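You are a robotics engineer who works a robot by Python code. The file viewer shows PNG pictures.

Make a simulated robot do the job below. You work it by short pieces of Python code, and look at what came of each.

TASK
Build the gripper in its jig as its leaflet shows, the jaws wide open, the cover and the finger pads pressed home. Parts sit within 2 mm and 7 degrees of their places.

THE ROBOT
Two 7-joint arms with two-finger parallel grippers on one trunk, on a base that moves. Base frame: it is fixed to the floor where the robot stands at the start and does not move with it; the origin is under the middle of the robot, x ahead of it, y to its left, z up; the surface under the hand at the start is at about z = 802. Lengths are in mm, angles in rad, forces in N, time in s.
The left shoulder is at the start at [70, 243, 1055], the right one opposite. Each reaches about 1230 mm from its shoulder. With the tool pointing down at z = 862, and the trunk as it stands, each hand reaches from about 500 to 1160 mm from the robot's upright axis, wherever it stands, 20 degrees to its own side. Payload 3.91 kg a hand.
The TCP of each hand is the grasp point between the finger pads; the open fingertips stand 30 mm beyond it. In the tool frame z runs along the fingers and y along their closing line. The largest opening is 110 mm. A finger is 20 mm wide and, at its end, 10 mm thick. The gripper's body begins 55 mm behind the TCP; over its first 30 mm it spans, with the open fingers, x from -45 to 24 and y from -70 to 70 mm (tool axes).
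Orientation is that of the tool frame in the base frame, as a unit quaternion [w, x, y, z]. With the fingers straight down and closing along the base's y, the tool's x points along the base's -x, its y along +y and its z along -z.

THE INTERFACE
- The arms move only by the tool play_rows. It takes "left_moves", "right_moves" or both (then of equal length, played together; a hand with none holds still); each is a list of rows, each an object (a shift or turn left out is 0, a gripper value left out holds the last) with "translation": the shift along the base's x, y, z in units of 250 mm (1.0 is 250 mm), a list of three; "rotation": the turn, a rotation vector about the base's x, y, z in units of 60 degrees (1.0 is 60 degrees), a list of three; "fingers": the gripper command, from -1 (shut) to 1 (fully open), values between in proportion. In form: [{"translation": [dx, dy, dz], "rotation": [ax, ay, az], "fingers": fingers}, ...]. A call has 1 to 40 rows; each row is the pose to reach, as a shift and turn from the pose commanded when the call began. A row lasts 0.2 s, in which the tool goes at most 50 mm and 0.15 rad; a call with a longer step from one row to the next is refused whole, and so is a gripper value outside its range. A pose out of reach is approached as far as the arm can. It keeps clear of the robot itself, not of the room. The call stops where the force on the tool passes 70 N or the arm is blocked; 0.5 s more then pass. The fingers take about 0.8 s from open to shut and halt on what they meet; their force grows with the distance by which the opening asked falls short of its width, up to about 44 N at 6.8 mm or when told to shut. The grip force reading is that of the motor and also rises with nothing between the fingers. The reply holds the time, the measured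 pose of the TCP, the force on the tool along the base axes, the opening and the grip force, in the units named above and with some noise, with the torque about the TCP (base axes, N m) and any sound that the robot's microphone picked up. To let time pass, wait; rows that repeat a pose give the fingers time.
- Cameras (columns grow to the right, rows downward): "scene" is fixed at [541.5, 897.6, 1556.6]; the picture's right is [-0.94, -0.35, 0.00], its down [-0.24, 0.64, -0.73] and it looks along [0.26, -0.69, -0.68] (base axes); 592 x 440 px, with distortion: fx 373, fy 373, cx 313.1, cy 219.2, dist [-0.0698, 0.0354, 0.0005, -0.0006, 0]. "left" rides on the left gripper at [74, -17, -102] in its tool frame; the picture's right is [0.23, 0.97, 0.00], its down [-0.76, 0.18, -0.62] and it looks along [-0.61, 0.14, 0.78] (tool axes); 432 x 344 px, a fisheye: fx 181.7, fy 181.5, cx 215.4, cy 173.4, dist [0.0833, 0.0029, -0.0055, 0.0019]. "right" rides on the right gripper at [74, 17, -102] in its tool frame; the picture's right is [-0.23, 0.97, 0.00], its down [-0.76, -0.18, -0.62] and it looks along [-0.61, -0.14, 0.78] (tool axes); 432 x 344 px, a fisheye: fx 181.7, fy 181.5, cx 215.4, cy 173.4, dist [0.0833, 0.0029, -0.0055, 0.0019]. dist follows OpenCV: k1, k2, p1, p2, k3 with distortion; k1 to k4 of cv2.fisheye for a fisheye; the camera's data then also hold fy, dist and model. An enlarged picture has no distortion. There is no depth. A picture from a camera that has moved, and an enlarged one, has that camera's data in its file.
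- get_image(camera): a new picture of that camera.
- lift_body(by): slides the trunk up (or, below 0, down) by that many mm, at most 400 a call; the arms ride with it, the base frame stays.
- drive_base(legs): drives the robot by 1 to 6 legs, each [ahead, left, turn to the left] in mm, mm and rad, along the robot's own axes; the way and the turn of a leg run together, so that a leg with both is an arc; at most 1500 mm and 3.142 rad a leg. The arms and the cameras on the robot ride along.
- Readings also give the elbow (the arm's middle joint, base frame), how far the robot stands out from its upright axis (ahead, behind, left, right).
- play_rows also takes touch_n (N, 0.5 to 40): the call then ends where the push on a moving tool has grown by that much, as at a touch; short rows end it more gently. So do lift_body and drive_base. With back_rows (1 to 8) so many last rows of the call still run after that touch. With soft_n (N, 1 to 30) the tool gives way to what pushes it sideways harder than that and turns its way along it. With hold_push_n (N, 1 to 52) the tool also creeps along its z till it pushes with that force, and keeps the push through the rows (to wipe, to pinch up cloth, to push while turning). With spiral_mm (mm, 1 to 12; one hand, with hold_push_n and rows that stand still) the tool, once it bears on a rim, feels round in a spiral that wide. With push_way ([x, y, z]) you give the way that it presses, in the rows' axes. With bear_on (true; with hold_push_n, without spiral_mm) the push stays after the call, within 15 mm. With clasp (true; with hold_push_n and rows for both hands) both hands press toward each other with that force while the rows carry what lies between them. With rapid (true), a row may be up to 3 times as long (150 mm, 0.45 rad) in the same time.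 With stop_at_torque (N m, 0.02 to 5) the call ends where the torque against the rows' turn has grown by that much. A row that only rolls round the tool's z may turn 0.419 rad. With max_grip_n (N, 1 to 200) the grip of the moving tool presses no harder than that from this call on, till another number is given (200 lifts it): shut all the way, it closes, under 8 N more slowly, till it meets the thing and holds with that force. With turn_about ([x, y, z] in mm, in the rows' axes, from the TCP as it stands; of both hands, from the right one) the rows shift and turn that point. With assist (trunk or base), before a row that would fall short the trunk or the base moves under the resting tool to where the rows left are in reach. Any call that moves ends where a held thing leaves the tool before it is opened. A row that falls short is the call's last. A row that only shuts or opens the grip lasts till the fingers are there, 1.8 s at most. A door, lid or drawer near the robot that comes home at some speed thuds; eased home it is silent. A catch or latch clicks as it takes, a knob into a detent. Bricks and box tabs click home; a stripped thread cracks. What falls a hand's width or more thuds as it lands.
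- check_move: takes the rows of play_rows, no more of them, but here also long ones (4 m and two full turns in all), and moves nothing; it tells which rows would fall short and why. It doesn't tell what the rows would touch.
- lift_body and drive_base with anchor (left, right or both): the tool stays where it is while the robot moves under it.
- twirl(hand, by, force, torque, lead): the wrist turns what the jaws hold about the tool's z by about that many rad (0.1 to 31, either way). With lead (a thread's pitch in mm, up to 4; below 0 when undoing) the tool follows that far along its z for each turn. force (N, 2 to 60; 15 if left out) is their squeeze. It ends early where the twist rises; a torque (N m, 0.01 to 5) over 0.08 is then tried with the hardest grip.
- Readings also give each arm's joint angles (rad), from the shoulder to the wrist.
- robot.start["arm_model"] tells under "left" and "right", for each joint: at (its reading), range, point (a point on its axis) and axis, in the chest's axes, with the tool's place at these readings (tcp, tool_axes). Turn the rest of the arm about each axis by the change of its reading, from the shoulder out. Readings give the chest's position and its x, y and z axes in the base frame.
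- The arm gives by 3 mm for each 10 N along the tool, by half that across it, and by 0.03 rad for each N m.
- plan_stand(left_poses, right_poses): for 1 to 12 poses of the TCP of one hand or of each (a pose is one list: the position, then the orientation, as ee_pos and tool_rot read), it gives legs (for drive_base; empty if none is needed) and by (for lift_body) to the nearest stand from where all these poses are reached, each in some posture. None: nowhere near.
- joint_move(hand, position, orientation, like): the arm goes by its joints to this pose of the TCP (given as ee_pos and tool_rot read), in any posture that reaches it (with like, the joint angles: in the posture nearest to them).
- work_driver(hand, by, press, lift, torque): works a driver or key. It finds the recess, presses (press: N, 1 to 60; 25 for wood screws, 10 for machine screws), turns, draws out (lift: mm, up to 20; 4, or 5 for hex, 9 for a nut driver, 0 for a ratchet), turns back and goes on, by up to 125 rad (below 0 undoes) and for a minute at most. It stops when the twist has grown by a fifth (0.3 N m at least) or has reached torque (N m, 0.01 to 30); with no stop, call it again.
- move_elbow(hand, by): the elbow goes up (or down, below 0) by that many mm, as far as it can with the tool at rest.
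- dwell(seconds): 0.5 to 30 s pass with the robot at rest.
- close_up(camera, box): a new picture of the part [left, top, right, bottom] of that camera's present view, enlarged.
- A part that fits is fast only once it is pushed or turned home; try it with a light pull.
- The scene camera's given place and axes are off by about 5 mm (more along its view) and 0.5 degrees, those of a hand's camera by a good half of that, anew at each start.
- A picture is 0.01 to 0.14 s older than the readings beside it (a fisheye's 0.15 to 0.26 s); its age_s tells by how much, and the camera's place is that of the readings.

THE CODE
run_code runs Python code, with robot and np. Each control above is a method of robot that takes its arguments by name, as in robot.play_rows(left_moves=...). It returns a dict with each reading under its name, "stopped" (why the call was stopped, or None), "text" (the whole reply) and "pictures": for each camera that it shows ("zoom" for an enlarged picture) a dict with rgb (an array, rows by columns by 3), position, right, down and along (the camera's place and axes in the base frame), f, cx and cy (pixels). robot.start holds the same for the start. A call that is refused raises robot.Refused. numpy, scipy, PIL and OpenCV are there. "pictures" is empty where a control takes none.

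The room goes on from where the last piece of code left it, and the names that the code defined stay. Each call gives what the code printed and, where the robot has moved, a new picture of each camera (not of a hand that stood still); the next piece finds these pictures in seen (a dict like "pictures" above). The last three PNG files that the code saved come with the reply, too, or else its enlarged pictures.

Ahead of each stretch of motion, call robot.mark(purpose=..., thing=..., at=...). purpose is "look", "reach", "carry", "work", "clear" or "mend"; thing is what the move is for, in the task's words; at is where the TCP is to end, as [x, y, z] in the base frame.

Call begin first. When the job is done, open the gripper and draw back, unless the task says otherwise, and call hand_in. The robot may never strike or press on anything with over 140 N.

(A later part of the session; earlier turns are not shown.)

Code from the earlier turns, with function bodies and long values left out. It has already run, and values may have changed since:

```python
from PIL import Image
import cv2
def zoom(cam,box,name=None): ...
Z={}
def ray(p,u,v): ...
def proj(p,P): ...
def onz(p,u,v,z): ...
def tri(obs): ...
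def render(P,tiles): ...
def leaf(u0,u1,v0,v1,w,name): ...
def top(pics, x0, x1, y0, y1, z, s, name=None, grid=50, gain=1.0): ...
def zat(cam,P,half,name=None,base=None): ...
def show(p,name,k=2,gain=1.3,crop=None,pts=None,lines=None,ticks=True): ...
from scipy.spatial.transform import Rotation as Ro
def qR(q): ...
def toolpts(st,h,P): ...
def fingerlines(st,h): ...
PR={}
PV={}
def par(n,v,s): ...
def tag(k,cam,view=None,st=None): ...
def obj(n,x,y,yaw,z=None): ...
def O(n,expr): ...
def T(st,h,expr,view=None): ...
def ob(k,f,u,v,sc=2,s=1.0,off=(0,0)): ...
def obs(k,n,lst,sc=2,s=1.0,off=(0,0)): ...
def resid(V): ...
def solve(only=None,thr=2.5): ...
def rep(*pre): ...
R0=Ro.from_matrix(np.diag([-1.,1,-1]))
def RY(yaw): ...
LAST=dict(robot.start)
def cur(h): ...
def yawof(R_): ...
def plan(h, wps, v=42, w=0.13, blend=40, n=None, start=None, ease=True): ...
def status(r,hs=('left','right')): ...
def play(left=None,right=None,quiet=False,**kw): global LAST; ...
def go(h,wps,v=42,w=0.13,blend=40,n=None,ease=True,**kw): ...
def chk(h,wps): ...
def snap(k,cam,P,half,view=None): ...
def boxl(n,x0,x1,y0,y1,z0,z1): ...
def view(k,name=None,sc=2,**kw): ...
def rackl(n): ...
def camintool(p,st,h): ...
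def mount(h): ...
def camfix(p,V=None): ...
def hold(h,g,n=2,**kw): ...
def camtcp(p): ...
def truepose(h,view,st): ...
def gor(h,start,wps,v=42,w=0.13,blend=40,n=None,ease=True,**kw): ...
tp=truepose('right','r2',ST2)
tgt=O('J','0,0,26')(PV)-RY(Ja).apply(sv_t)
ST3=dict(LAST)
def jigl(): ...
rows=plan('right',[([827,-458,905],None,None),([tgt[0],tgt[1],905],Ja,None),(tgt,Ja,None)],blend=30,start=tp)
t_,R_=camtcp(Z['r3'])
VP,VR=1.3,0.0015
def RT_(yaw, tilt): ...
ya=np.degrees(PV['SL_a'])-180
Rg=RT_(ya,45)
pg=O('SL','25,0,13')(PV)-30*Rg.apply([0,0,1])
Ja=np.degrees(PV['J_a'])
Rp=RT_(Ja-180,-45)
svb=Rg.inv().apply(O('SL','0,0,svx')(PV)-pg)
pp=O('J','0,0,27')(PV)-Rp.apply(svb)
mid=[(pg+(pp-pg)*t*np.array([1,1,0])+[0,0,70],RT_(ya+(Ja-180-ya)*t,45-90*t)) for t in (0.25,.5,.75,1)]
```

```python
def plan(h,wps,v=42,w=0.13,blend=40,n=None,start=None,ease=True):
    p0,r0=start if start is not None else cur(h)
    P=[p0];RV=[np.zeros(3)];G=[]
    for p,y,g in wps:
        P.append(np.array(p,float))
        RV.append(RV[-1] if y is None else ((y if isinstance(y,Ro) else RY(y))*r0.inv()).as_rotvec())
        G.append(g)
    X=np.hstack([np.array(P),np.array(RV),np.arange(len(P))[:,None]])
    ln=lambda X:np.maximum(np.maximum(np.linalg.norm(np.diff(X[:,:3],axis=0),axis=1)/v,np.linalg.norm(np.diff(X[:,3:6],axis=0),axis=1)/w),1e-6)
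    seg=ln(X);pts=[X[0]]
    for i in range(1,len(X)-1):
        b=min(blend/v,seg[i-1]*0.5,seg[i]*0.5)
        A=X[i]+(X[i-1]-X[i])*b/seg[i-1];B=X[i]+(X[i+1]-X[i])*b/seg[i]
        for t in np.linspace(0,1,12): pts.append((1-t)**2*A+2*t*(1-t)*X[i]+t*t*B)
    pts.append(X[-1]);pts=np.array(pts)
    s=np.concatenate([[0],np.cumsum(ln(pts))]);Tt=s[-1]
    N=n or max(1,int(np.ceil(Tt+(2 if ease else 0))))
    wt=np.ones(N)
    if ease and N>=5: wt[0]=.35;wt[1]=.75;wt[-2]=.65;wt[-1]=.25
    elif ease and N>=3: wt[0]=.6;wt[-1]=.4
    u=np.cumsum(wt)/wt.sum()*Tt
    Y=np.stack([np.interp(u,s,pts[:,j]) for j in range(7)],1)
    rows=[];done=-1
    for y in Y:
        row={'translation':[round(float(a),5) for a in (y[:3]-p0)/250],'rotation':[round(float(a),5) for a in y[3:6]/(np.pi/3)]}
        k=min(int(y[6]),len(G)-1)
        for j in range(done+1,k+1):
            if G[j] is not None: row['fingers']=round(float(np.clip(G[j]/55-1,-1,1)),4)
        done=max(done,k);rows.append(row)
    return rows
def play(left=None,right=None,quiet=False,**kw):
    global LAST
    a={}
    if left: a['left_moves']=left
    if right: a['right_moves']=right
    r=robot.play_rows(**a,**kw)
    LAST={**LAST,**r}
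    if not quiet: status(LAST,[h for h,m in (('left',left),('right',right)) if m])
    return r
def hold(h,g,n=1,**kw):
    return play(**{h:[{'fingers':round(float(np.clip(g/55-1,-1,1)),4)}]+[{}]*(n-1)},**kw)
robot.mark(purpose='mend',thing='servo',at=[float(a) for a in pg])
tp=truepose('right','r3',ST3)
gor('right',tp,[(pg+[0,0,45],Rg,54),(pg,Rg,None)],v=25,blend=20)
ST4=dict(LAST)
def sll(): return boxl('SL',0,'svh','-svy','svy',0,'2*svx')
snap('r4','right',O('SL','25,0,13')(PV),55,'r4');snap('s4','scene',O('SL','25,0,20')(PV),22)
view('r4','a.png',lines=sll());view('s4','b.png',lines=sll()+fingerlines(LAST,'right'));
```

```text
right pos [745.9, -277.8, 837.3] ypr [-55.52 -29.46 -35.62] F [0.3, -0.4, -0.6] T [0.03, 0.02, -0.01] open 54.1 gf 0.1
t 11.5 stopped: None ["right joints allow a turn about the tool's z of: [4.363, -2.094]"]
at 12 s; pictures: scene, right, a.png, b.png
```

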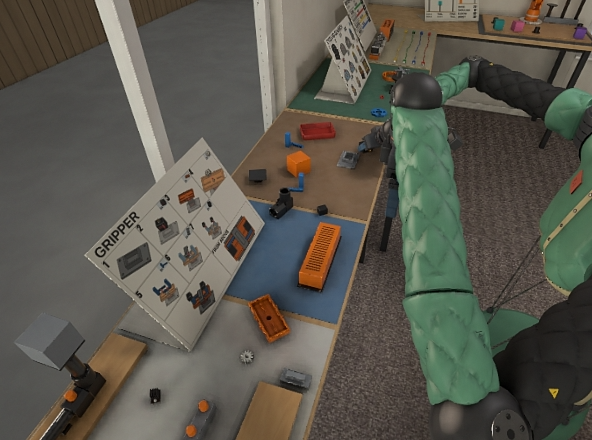

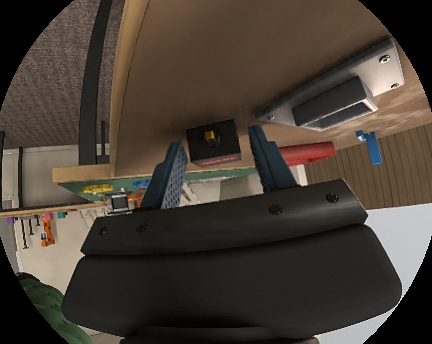

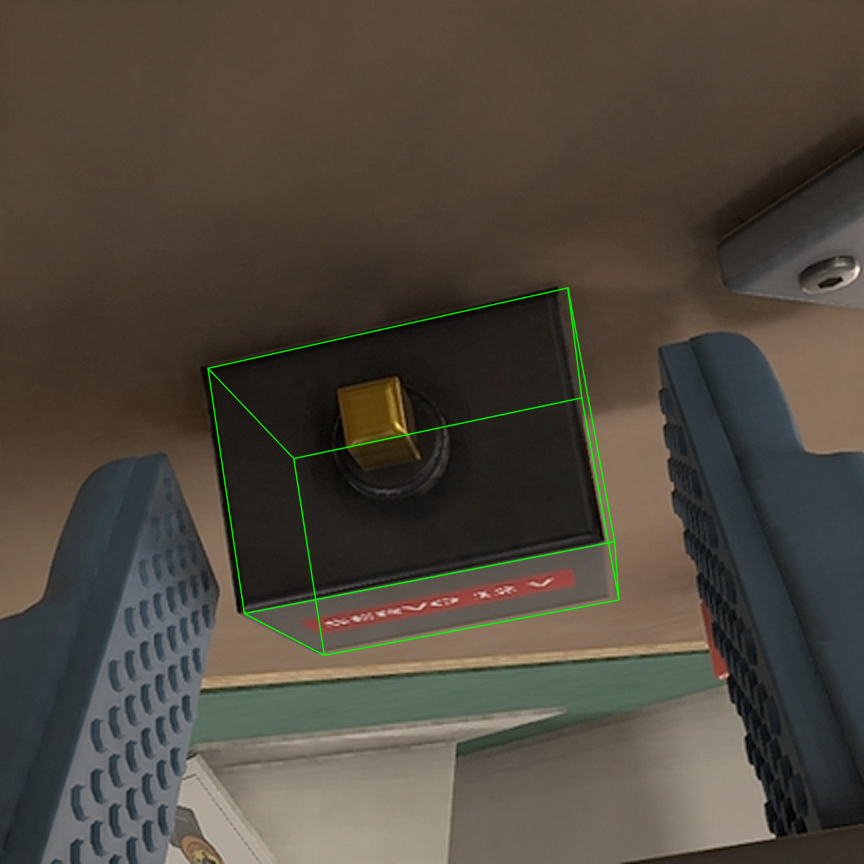

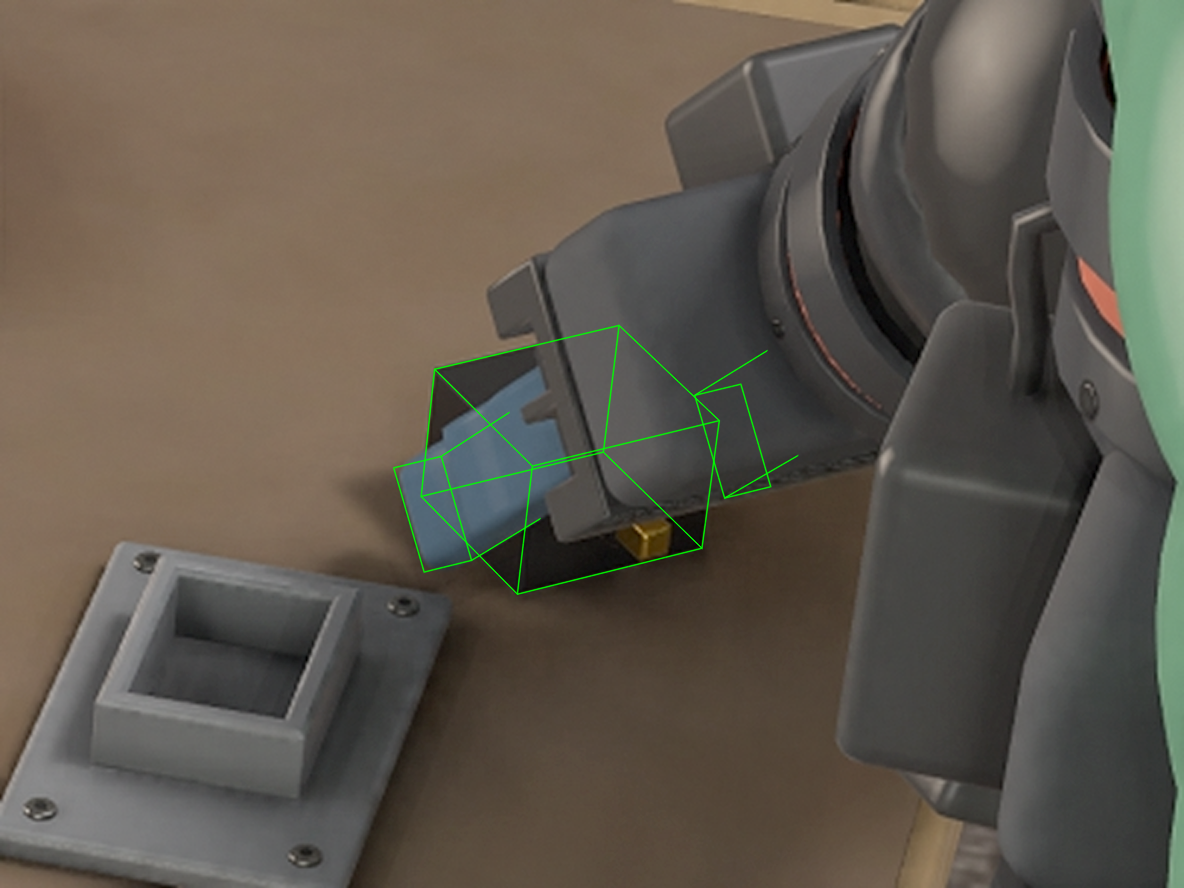

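```python
obs('r4','SL',[('svh,svy,0',202,367),('svh,-svy,0',560,288),('svh,-svy,2*svx',606,541),('svh,svy,2*svx',238,613)],s=1.5)
obs('r4','J',[('-jsx,-jsy,jsz',830,279)],s=1.5)
solve();rep('right','zt','J','SL','r4')
tp=truepose('right','r4',ST4)
hold('right',0,2)
svb=tp[1].inv().apply(O('SL','0,0,svx')(PV)-tp[0]);print(svb);svb[1]=0
Ja=np.degrees(PV['J_a']);Rp=RT_(Ja-180,-45);pp=O('J','0,0,27')(PV)-Rp.apply(svb)
assert 36<LAST['right_opening']<42
robot.mark(purpose='carry',thing='servo',at=[float(pp[0]),float(pp[1]),float(pp[2]-22)])
mid=[(pg+(pp-pg)*t*np.array([1,1,0])+[0,0,60+5*t],RT_(ya+(Ja-180-ya)*t,45-90*t),None) for t in (0.15,0.3,.45,.6,.75,.9,1)]
gor('right',tp,[(pg+[0,0,50],None,None)]+mid+[(pp,Rp,None)],v=25,w=0.125,blend=20)
ST5=dict(LAST)
snap('r5','right',O('J','0,0,30')(PV),75,'r5');snap('s5','scene',O('J','0,0,30')(PV),20)
view('r5','a.png',lines=jigl());view('s5','b.png',lines=jigl());
```

```text
rms 0.5 n 152
right_p0=-0.40(0.30)  right_r0=-0.28(0.09)  right_p1=0.99(0.45)  right_r1=-0.01(0.10)  right_p2=0.36(0.76)  right_r2=-0.06(0.08)
zt=802.73(0.75)
J_x=804.14(0.60)  J_y=-207.00(0.63)  J_a=3.25(0.13)
SL_x=777.46(0.61)  SL_y=-310.86(0.67)  SL_a=134.18(0.24)
r4_vp0=0.14(0.67)  r4_vr0=-0.00(0.08)  r4_vp1=0.88(0.72)  r4_vr1=0.00(0.08)  r4_vp2=0.34(0.58)  r4_vr2=0.00(0.09)
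right pos [745.7, -277.8, 838.3] ypr [-55.47 -29.37 -35.55] F [0.2, -0.3, 1.6] T [0.01, -0.05, -0.03] open 38.9 gf 43.7
t 13.0 stopped: None ["right joints allow a turn about the tool's z of: [4.363, -2.094]"]
[-17.75  -1.08  47.65]
right pos [784.0, -207.6, 875.5] ypr [-175.23  -44.71    3.45] F [0.2, -0.1, -1.1] T [-0.01, 0.0, -0.01] open 38.9 gf 44.0
t 19.0 stopped: None ["right joints allow a turn about the tool's z of: [2.618, -4.712]"]
at 19 s; pictures: scene, right, a.png, b.png
```

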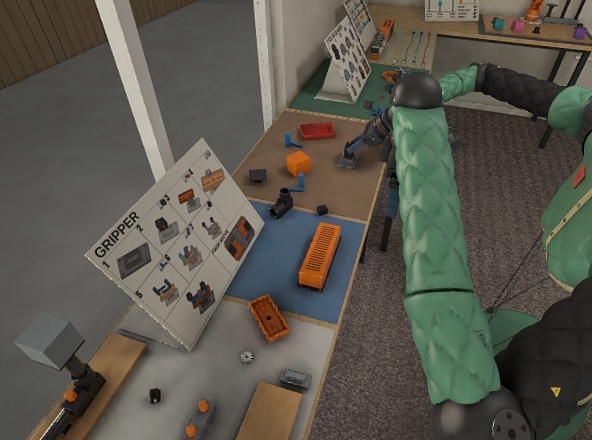

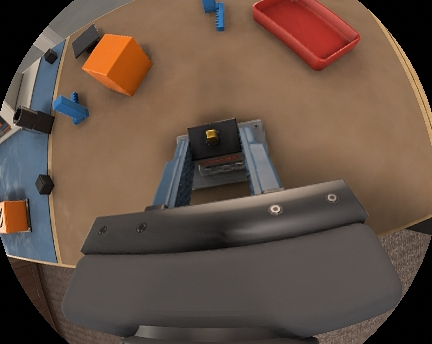

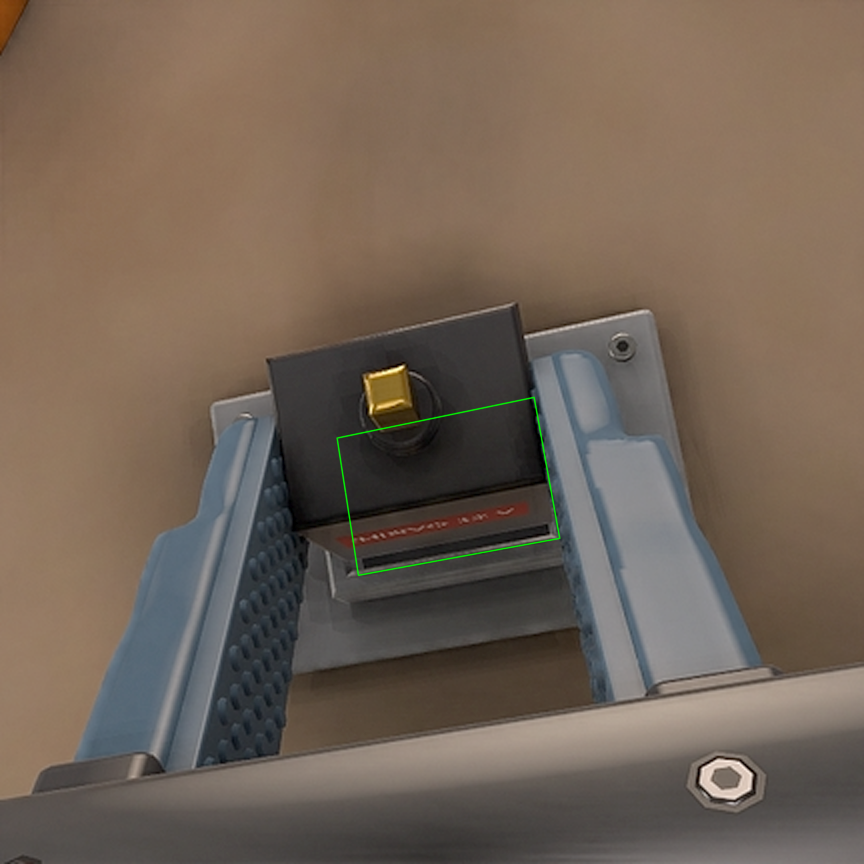

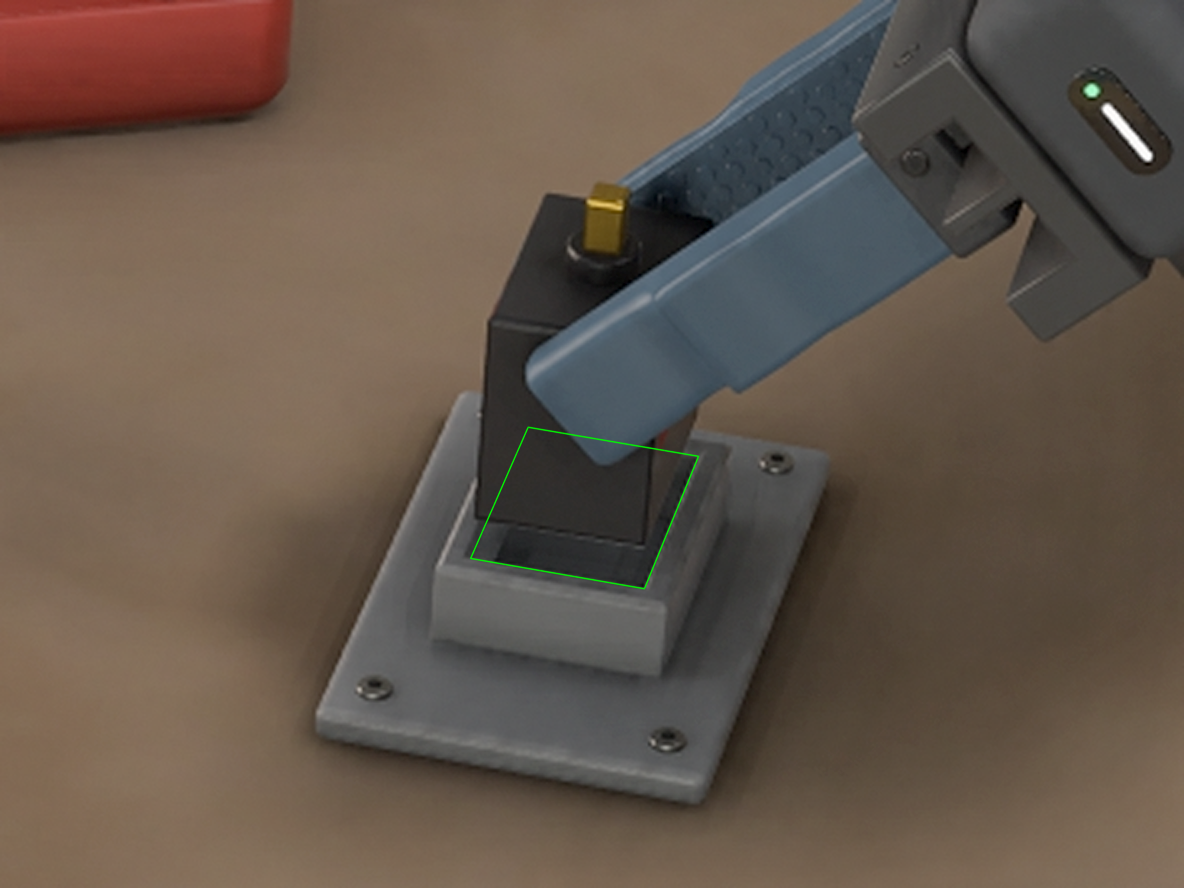

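```python
def O(n,expr):
    code=compile(expr,'e','eval')
    def f(V):
        l=np.array(eval(code,{'np':np,'cos':np.cos,'sin':np.sin},V),float);a=V[n+'_a'];c,s=np.cos(a),np.sin(a)
        if n+'_tx' in V: l=cv2.Rodrigues(np.array([V[n+'_tx'],V[n+'_ty'],0.]))[0]@l
        return np.array([V[n+'_x']+c*l[0]-s*l[1],V[n+'_y']+s*l[0]+c*l[1],V.get(n+'_z',V['zt'])+l[2]])
    f.name=n+':'+expr
    return f
def obj6(n,x,y,yaw,z,st=0.02):
    obj(n,x,y,yaw,z);par(n+'_tx',0,st);par(n+'_ty',0,st)
def rel(n,m='J',e='0,0,0'):
    d=Ro.from_euler('z',-PV[m+'_a']).apply(O(n,e)(PV)-O(m,'0,0,0')(PV))
    print(n,'in',m,d,'dyaw %.2f'%np.degrees(PV[n+'_a']-PV[m+'_a']),'tilt',np.degrees([PV.get(n+'_tx',0),PV.get(n+'_ty',0)]));return d
obj6('S5',804,-207,3,830)
obs('r5','S5',[('svx,svy,svh',267,359),('svx,-svy,svh',517,303),('-svx,-svy,svh',545,482),('-svx,svy,svh',293,531)])
obs('r5','S5',[('-svx,svy,0',353,560)],s=2)
obs('r5','J',[('jsx,-jsy,jsz',622,346),('-jix,jiy,jiz',362,571)])
obs('s5','S5',[('svx,svy,svh',488,320),('svx,-svy,svh',547,194),('svx,svy,0',476,517),('-svx,svy,0',644,543)])
snap('r5b','right',[1030,-220,820],24,'r5');snap('r5c','right',[915,5,820],22,'r5')
solve();rep('right','zt','J','S5','r5');rel('S5')
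Image.fromarray(np.hstack([view('r5b',lines=rackl('K2')),view('r5c',lines=rackl('K1'))])).save('a.png')
```

```text
rms 0.55 n 163
  out r5 J:-jix,jiy,jiz [-2.8 -0.5]
right_p0=-0.43(0.30)  right_r0=-0.29(0.09)  right_p1=1.03(0.44)  right_r1=0.00(0.10)  right_p2=0.25(0.74)  right_r2=-0.05(0.08)
zt=802.71(0.74)
J_x=804.31(0.55)  J_y=-206.88(0.57)  J_a=3.30(0.13)
S5_x=804.48(0.59)  S5_y=-206.92(0.73)  S5_a=3.06(0.35)  S5_z=829.26(0.74)  S5_tx=-0.01(0.01)  S5_ty=0.01(0.01)
r5_vp0=-0.98(0.65)  r5_vr0=0.00(0.09)  r5_vp1=-0.39(0.69)  r5_vr1=-0.01(0.08)  r5_vp2=1.06(0.81)  r5_vr2=-0.02(0.08)
S5 in J [ 0.17 -0.04 26.55] dyaw -0.24 tilt [-0.51  0.61]
at 19 s; pictures: a.png
```

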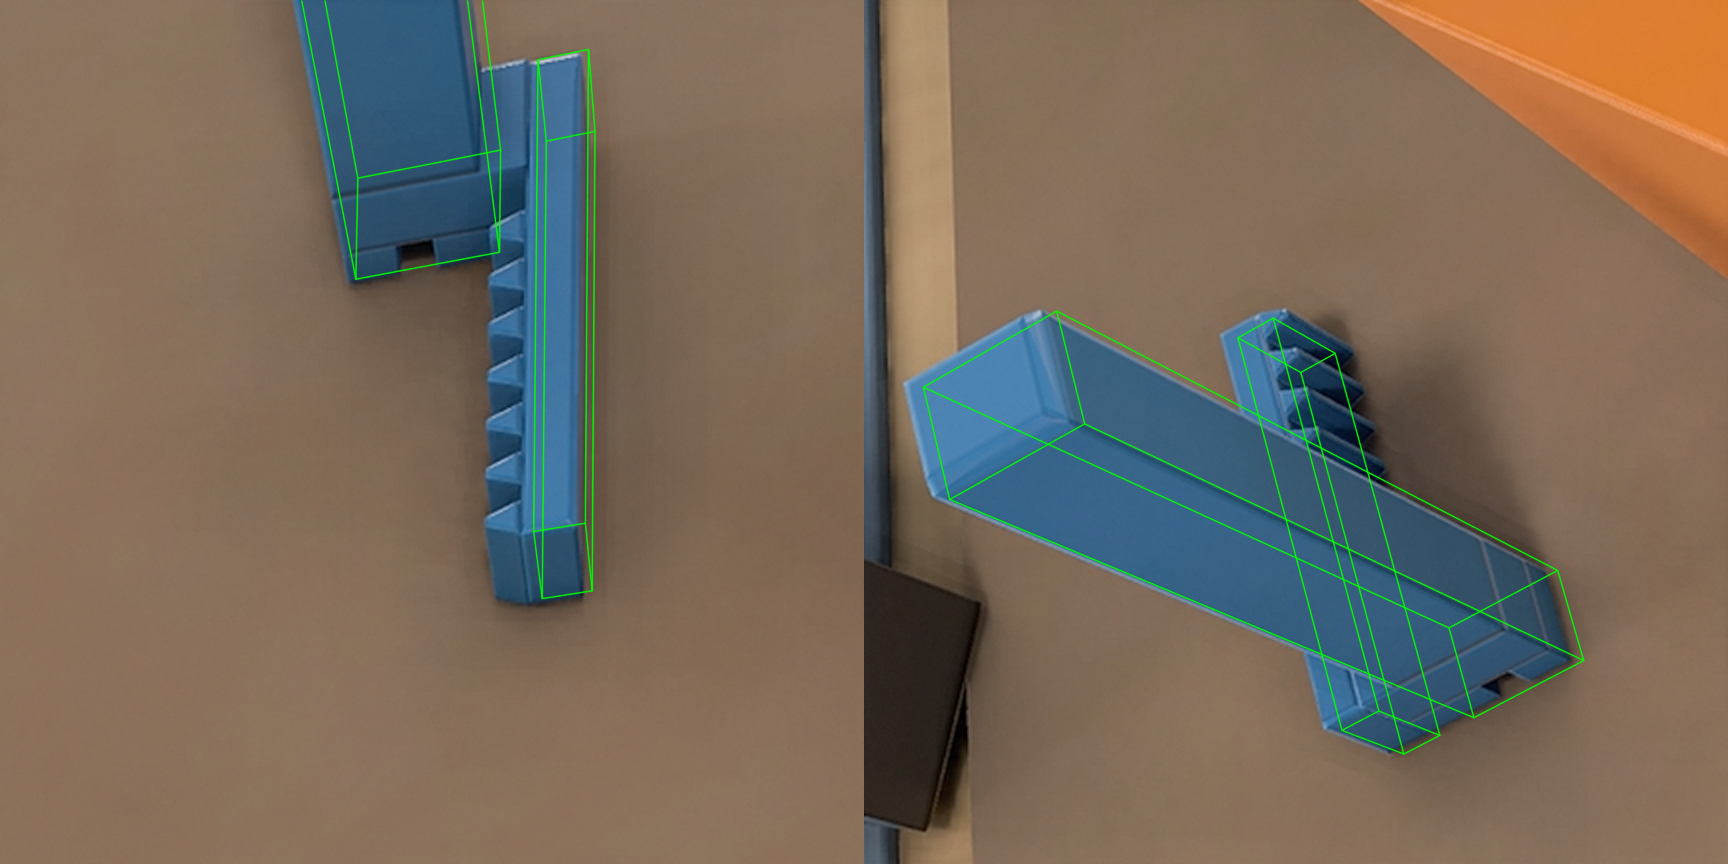

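```python
obs('r5b','K2',[('kl,kb,kbh',577,523),('kl,kb,0',583,595),('kx,-ky,0',349,283),('-kx,kb,kbh',580,53)],s=2)
obs('r5c','K1',[('kx,ky,kh',904,383),('kx,-ky,kh',1041,310),('-kx,ky,kh',933,496),('-kx,-ky,0',1572,657),('-kx,kb,kbh',1324,729),('kl,kb,kbh',1221,335)],s=2,off=(864,0))
solve();rep('right','zt','J','K1','K2','r5');d=rel('S5')
def shift(h,steps,**kw):
    # steps: list of (dxyz mm, rotvec deg or None, opening or None), cumulative
    rows=[]
    for s_ in steps:
        d_,rv,g=(list(s_)+[None,None])[:3] if isinstance(s_,tuple) else (s_,None,None)
        row={'translation':[round(float(a)/250,5) for a in d_]}
        if rv is not None: row['rotation']=[round(float(a)/60,5) for a in rv]
        if g is not None: row['fingers']=round(float(np.clip(g/55-1,-1,1)),4)
        rows.append(row)
    return play(**{h:rows},**kw)
dx=-Ro.from_euler('z',PV['J_a']).apply([d[0],d[1],0]);print(dx)
shift('right',[dx+[0,0,-z] for z in (3,6,9,12,15,18,20,22,23.5,25)],touch_n=8)
snap('s6','scene',O('J','0,0,20')(PV),20)
view('s6','a.png',lines=boxl('J','-svx','svx','-svy','svy',5,'5+svh'));
```

```text
rms 0.56 n 173
  out r5 J:-jix,jiy,jiz [-4.15 -0.21]
right_p0=-0.74(0.24)  right_r0=-0.25(0.08)  right_p1=1.13(0.41)  right_r1=0.12(0.07)  right_p2=0.48(0.72)  right_r2=-0.06(0.07)
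zt=802.81(0.72)
J_x=804.32(0.54)  J_y=-206.83(0.57)  J_a=3.33(0.13)
K1_x=903.21(0.69)  K1_y=3.77(0.79)  K1_a=15.86(0.30)
K2_x=1043.57(0.88)  K2_y=-215.70(0.65)  K2_a=173.31(0.28)
r5_vp0=-0.96(0.62)  r5_vr0=-0.08(0.07)  r5_vp1=-0.74(0.66)  r5_vr1=-0.04(0.08)  r5_vp2=0.99(0.63)  r5_vr2=-0.02(0.06)
S5 in J [ 0.26 -0.43 26.2 ] dyaw -0.25 tilt [-0.56  0.56]
[-0.28  0.42 -0.  ]
right pos [782.3, -208.5, 855.6] ypr [-175.36  -44.97    3.41] F [0.2, -0.3, 1.8] T [-0.02, -0.05, -0.01] open 38.9 gf 43.8
t 21.6 stopped: stopped in row 10 (right hand): the force on the tool changed by as much as was asked; the commanded pose now lies on the row's line, as far along as the tool got ["right joints allow a turn about the tool's z of: [2.618, -4.887]", "stopped in row 10 (right hand): the force on the tool changed by as much as was asked; the commanded pose now lies on the row's line, as far along as the tool got"]
at 22 s; pictures: scene, right, a.png
```

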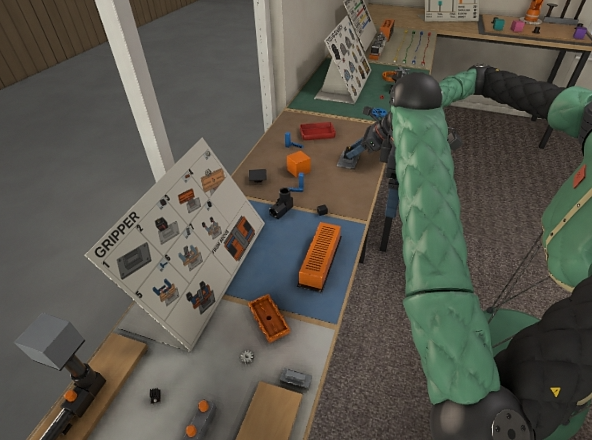

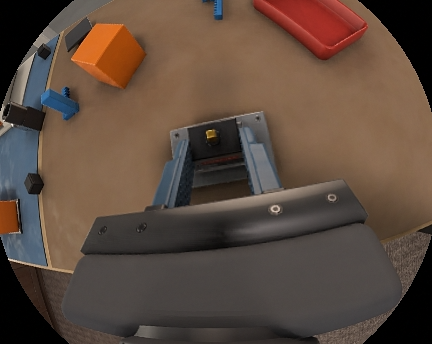

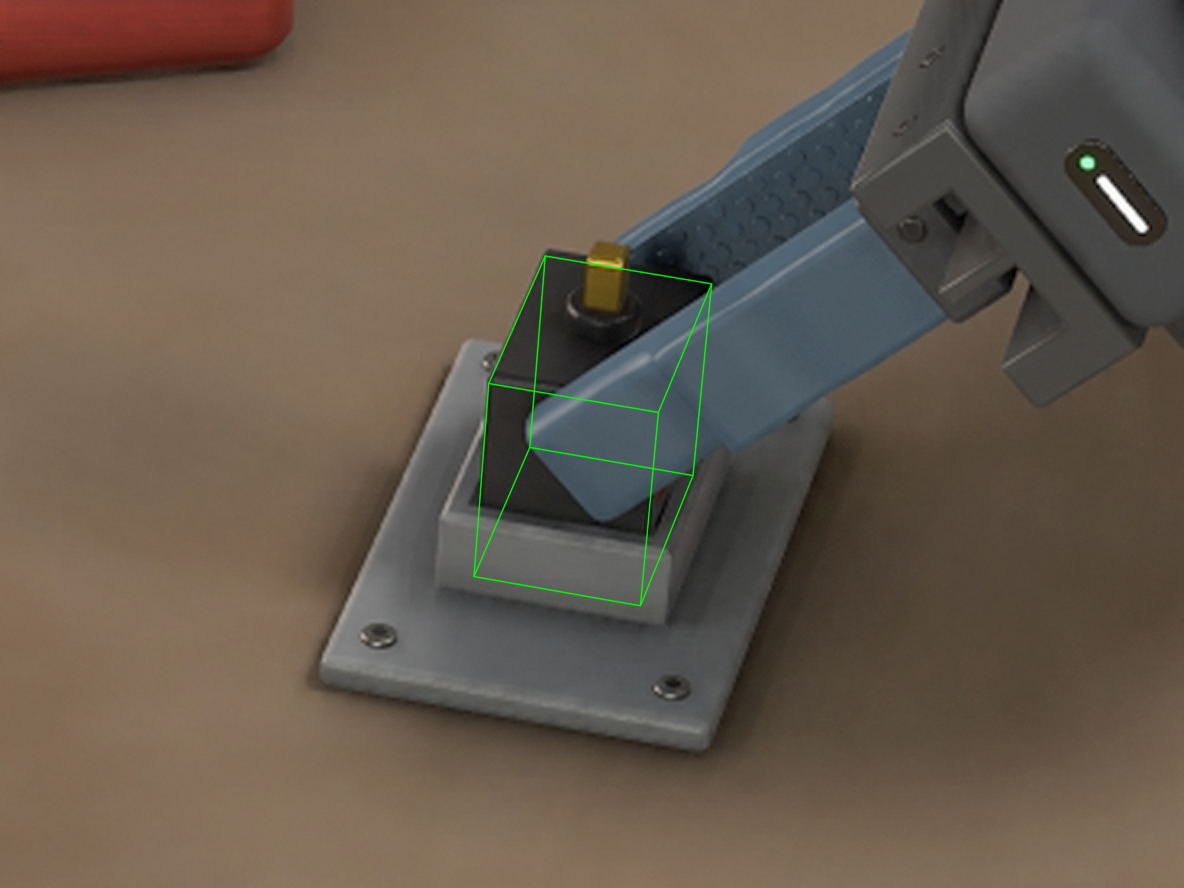

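```python
robot.mark(purpose='clear',thing='servo',at=[930,-410,960])
hold('right',56,1,quiet=True)
p0=cur('right')[0]
go('right',[(p0+[-12,0,55],None,None),([830,-320,950],RT_(-170,-20),None),([930,-410,960],RY(-160),34)],v=40,blend=30)
ST6=dict(LAST)
Ha=np.degrees(PV['H_a'])+180
robot.mark(purpose='reach',thing='housing',at=[789,491,840])
go('left',[([789.3,491.5,950],Ha-15,76),([789.3,491.5,890],Ha,None)],w=0.14)
ST7=dict(LAST)
snap('r6','right',O('J','0,0,25')(PV),26,'r6')
snap('l1','left',[789,491,825],80,'l1');snap('sl1','scene',[789,491,835],40)
def housl(n): return boxl(n,'-hx','hx','-hy','hy','hb','hh')
view('r6','a.png',lines=boxl('J','-svx','svx','-svy','svy',6,'6+svh'));view('l1','b.png',lines=housl('H'));view('sl1','c.png',lines=housl('H')+fingerlines(LAST,'left'));
```

```text
right pos [930.3, -407.8, 960.1] ypr [-159.85    0.17    0.32] F [-0.1, -0.1, 0.1] T [-0.01, 0.0, 0.02] open 34.0 gf 0.1
t 24.8 stopped: None ["right joints allow a turn about the tool's z of: [2.793, -3.142]"]
left pos [788.3, 491.9, 892.0] ypr [140.01   0.04  -0.11] F [0.0, 0.2, 0.4] T [0.0, -0.01, -0.01] open 76.1 gf 0.1
t 29.9 stopped: None ["left joints allow a turn about the tool's z of: [2.793, -3.142]"]
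at 30 s; pictures: scene, right, left, a.png, b.png, c.png
```

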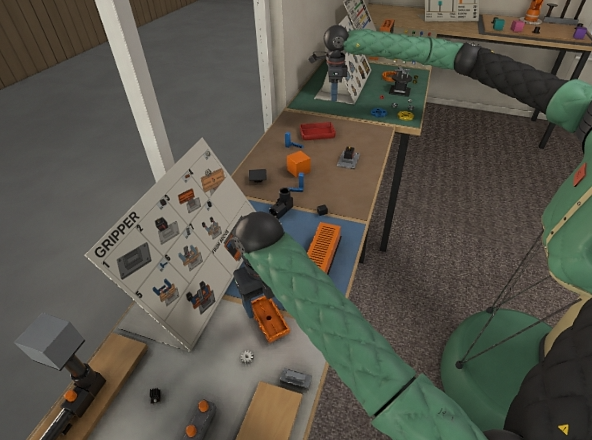

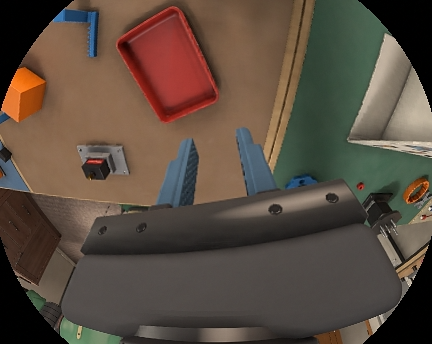

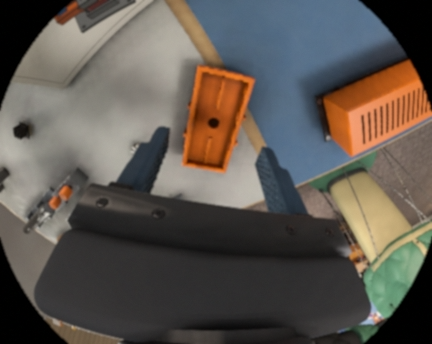

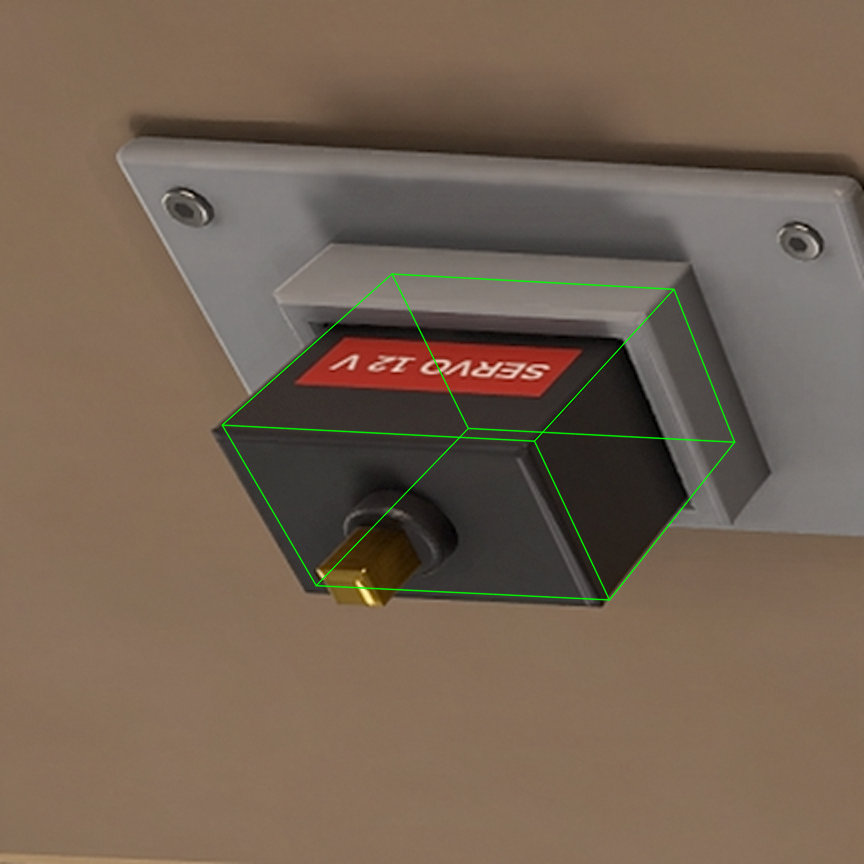

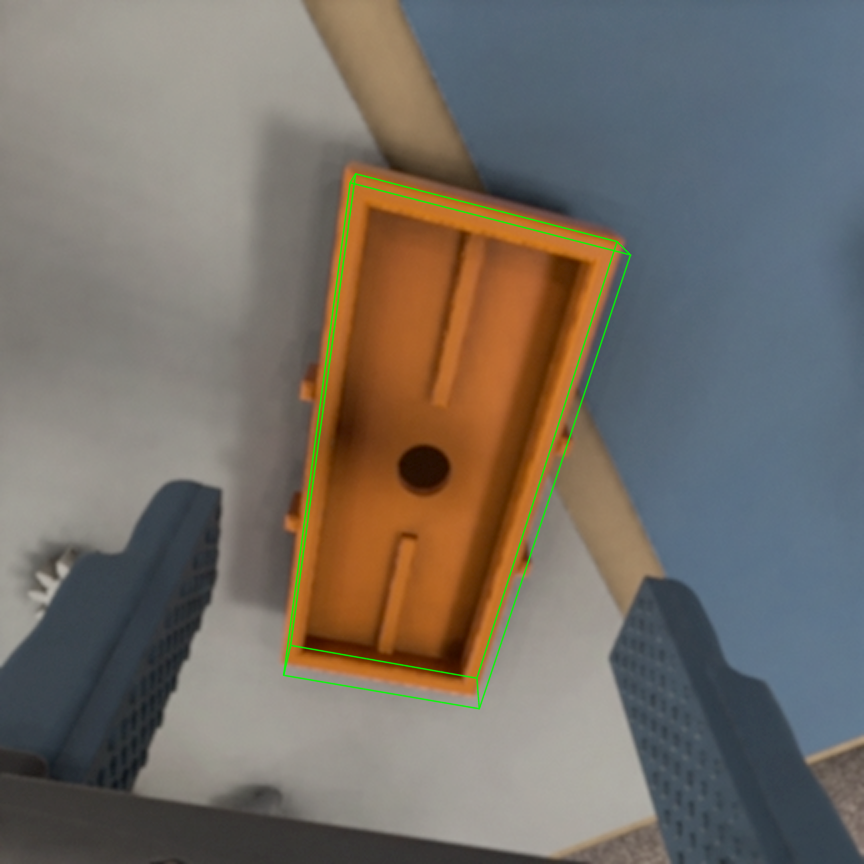

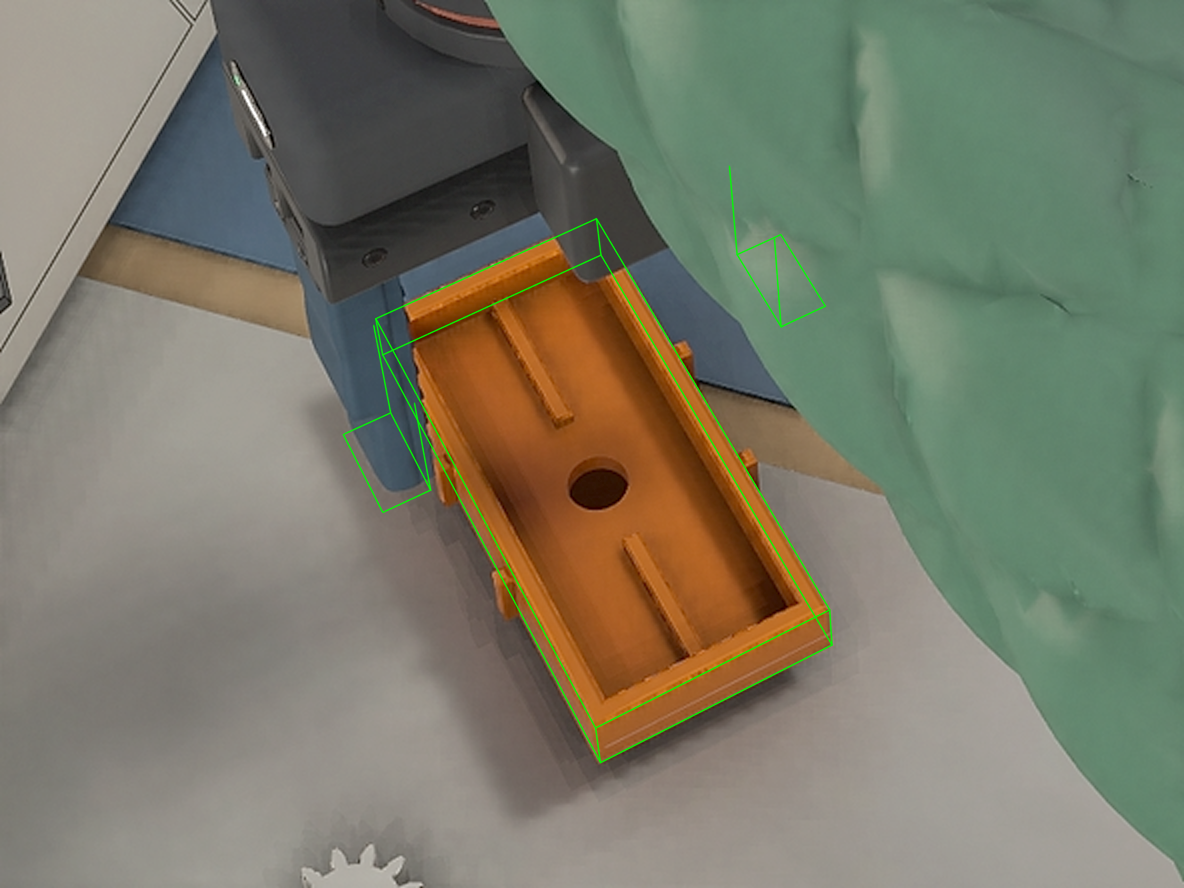

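```python
obj('SJ',804.3,-206.8,3.3,809)
obs('r6','J',[('jsx,jsy,jsz',186,209),('jsx,-jsy,jsz',799,243)],s=1.5)
obs('r6','SJ',[('svx,svy,svh',213,430),('svx,-svy,svh',524,446),('-svx,-svy,svh',601,606),('-svx,svy,svh',306,592)],s=1.5)
snap('l1a','left',O('H','35,0,20')(PV),40,'l1');snap('l1b','left',O('H','-25,0,20')(PV),36,'l1')
Image.fromarray(np.hstack([view('l1a'),view('l1b')])).save('a.png')
snap('l1c','left',[745,380,802],30,'l1');snap('sb','scene',[745,380,802],24)
Image.fromarray(np.hstack([view('l1c'),view('sb')[:864]])).save('b.png')
snap('l1f','left',toolpts(LAST,'left',[0,-38,28]),25,'l1');snap('l1g','left',toolpts(LAST,'left',[0,38,28]),25,'l1')
Image.fromarray(np.hstack([view('l1f',lines=fingerlines(LAST,'left')),view('l1g',lines=fingerlines(LAST,'left'))])).save('c.png')
```

```text
at 30 s; pictures: a.png, c.png
```

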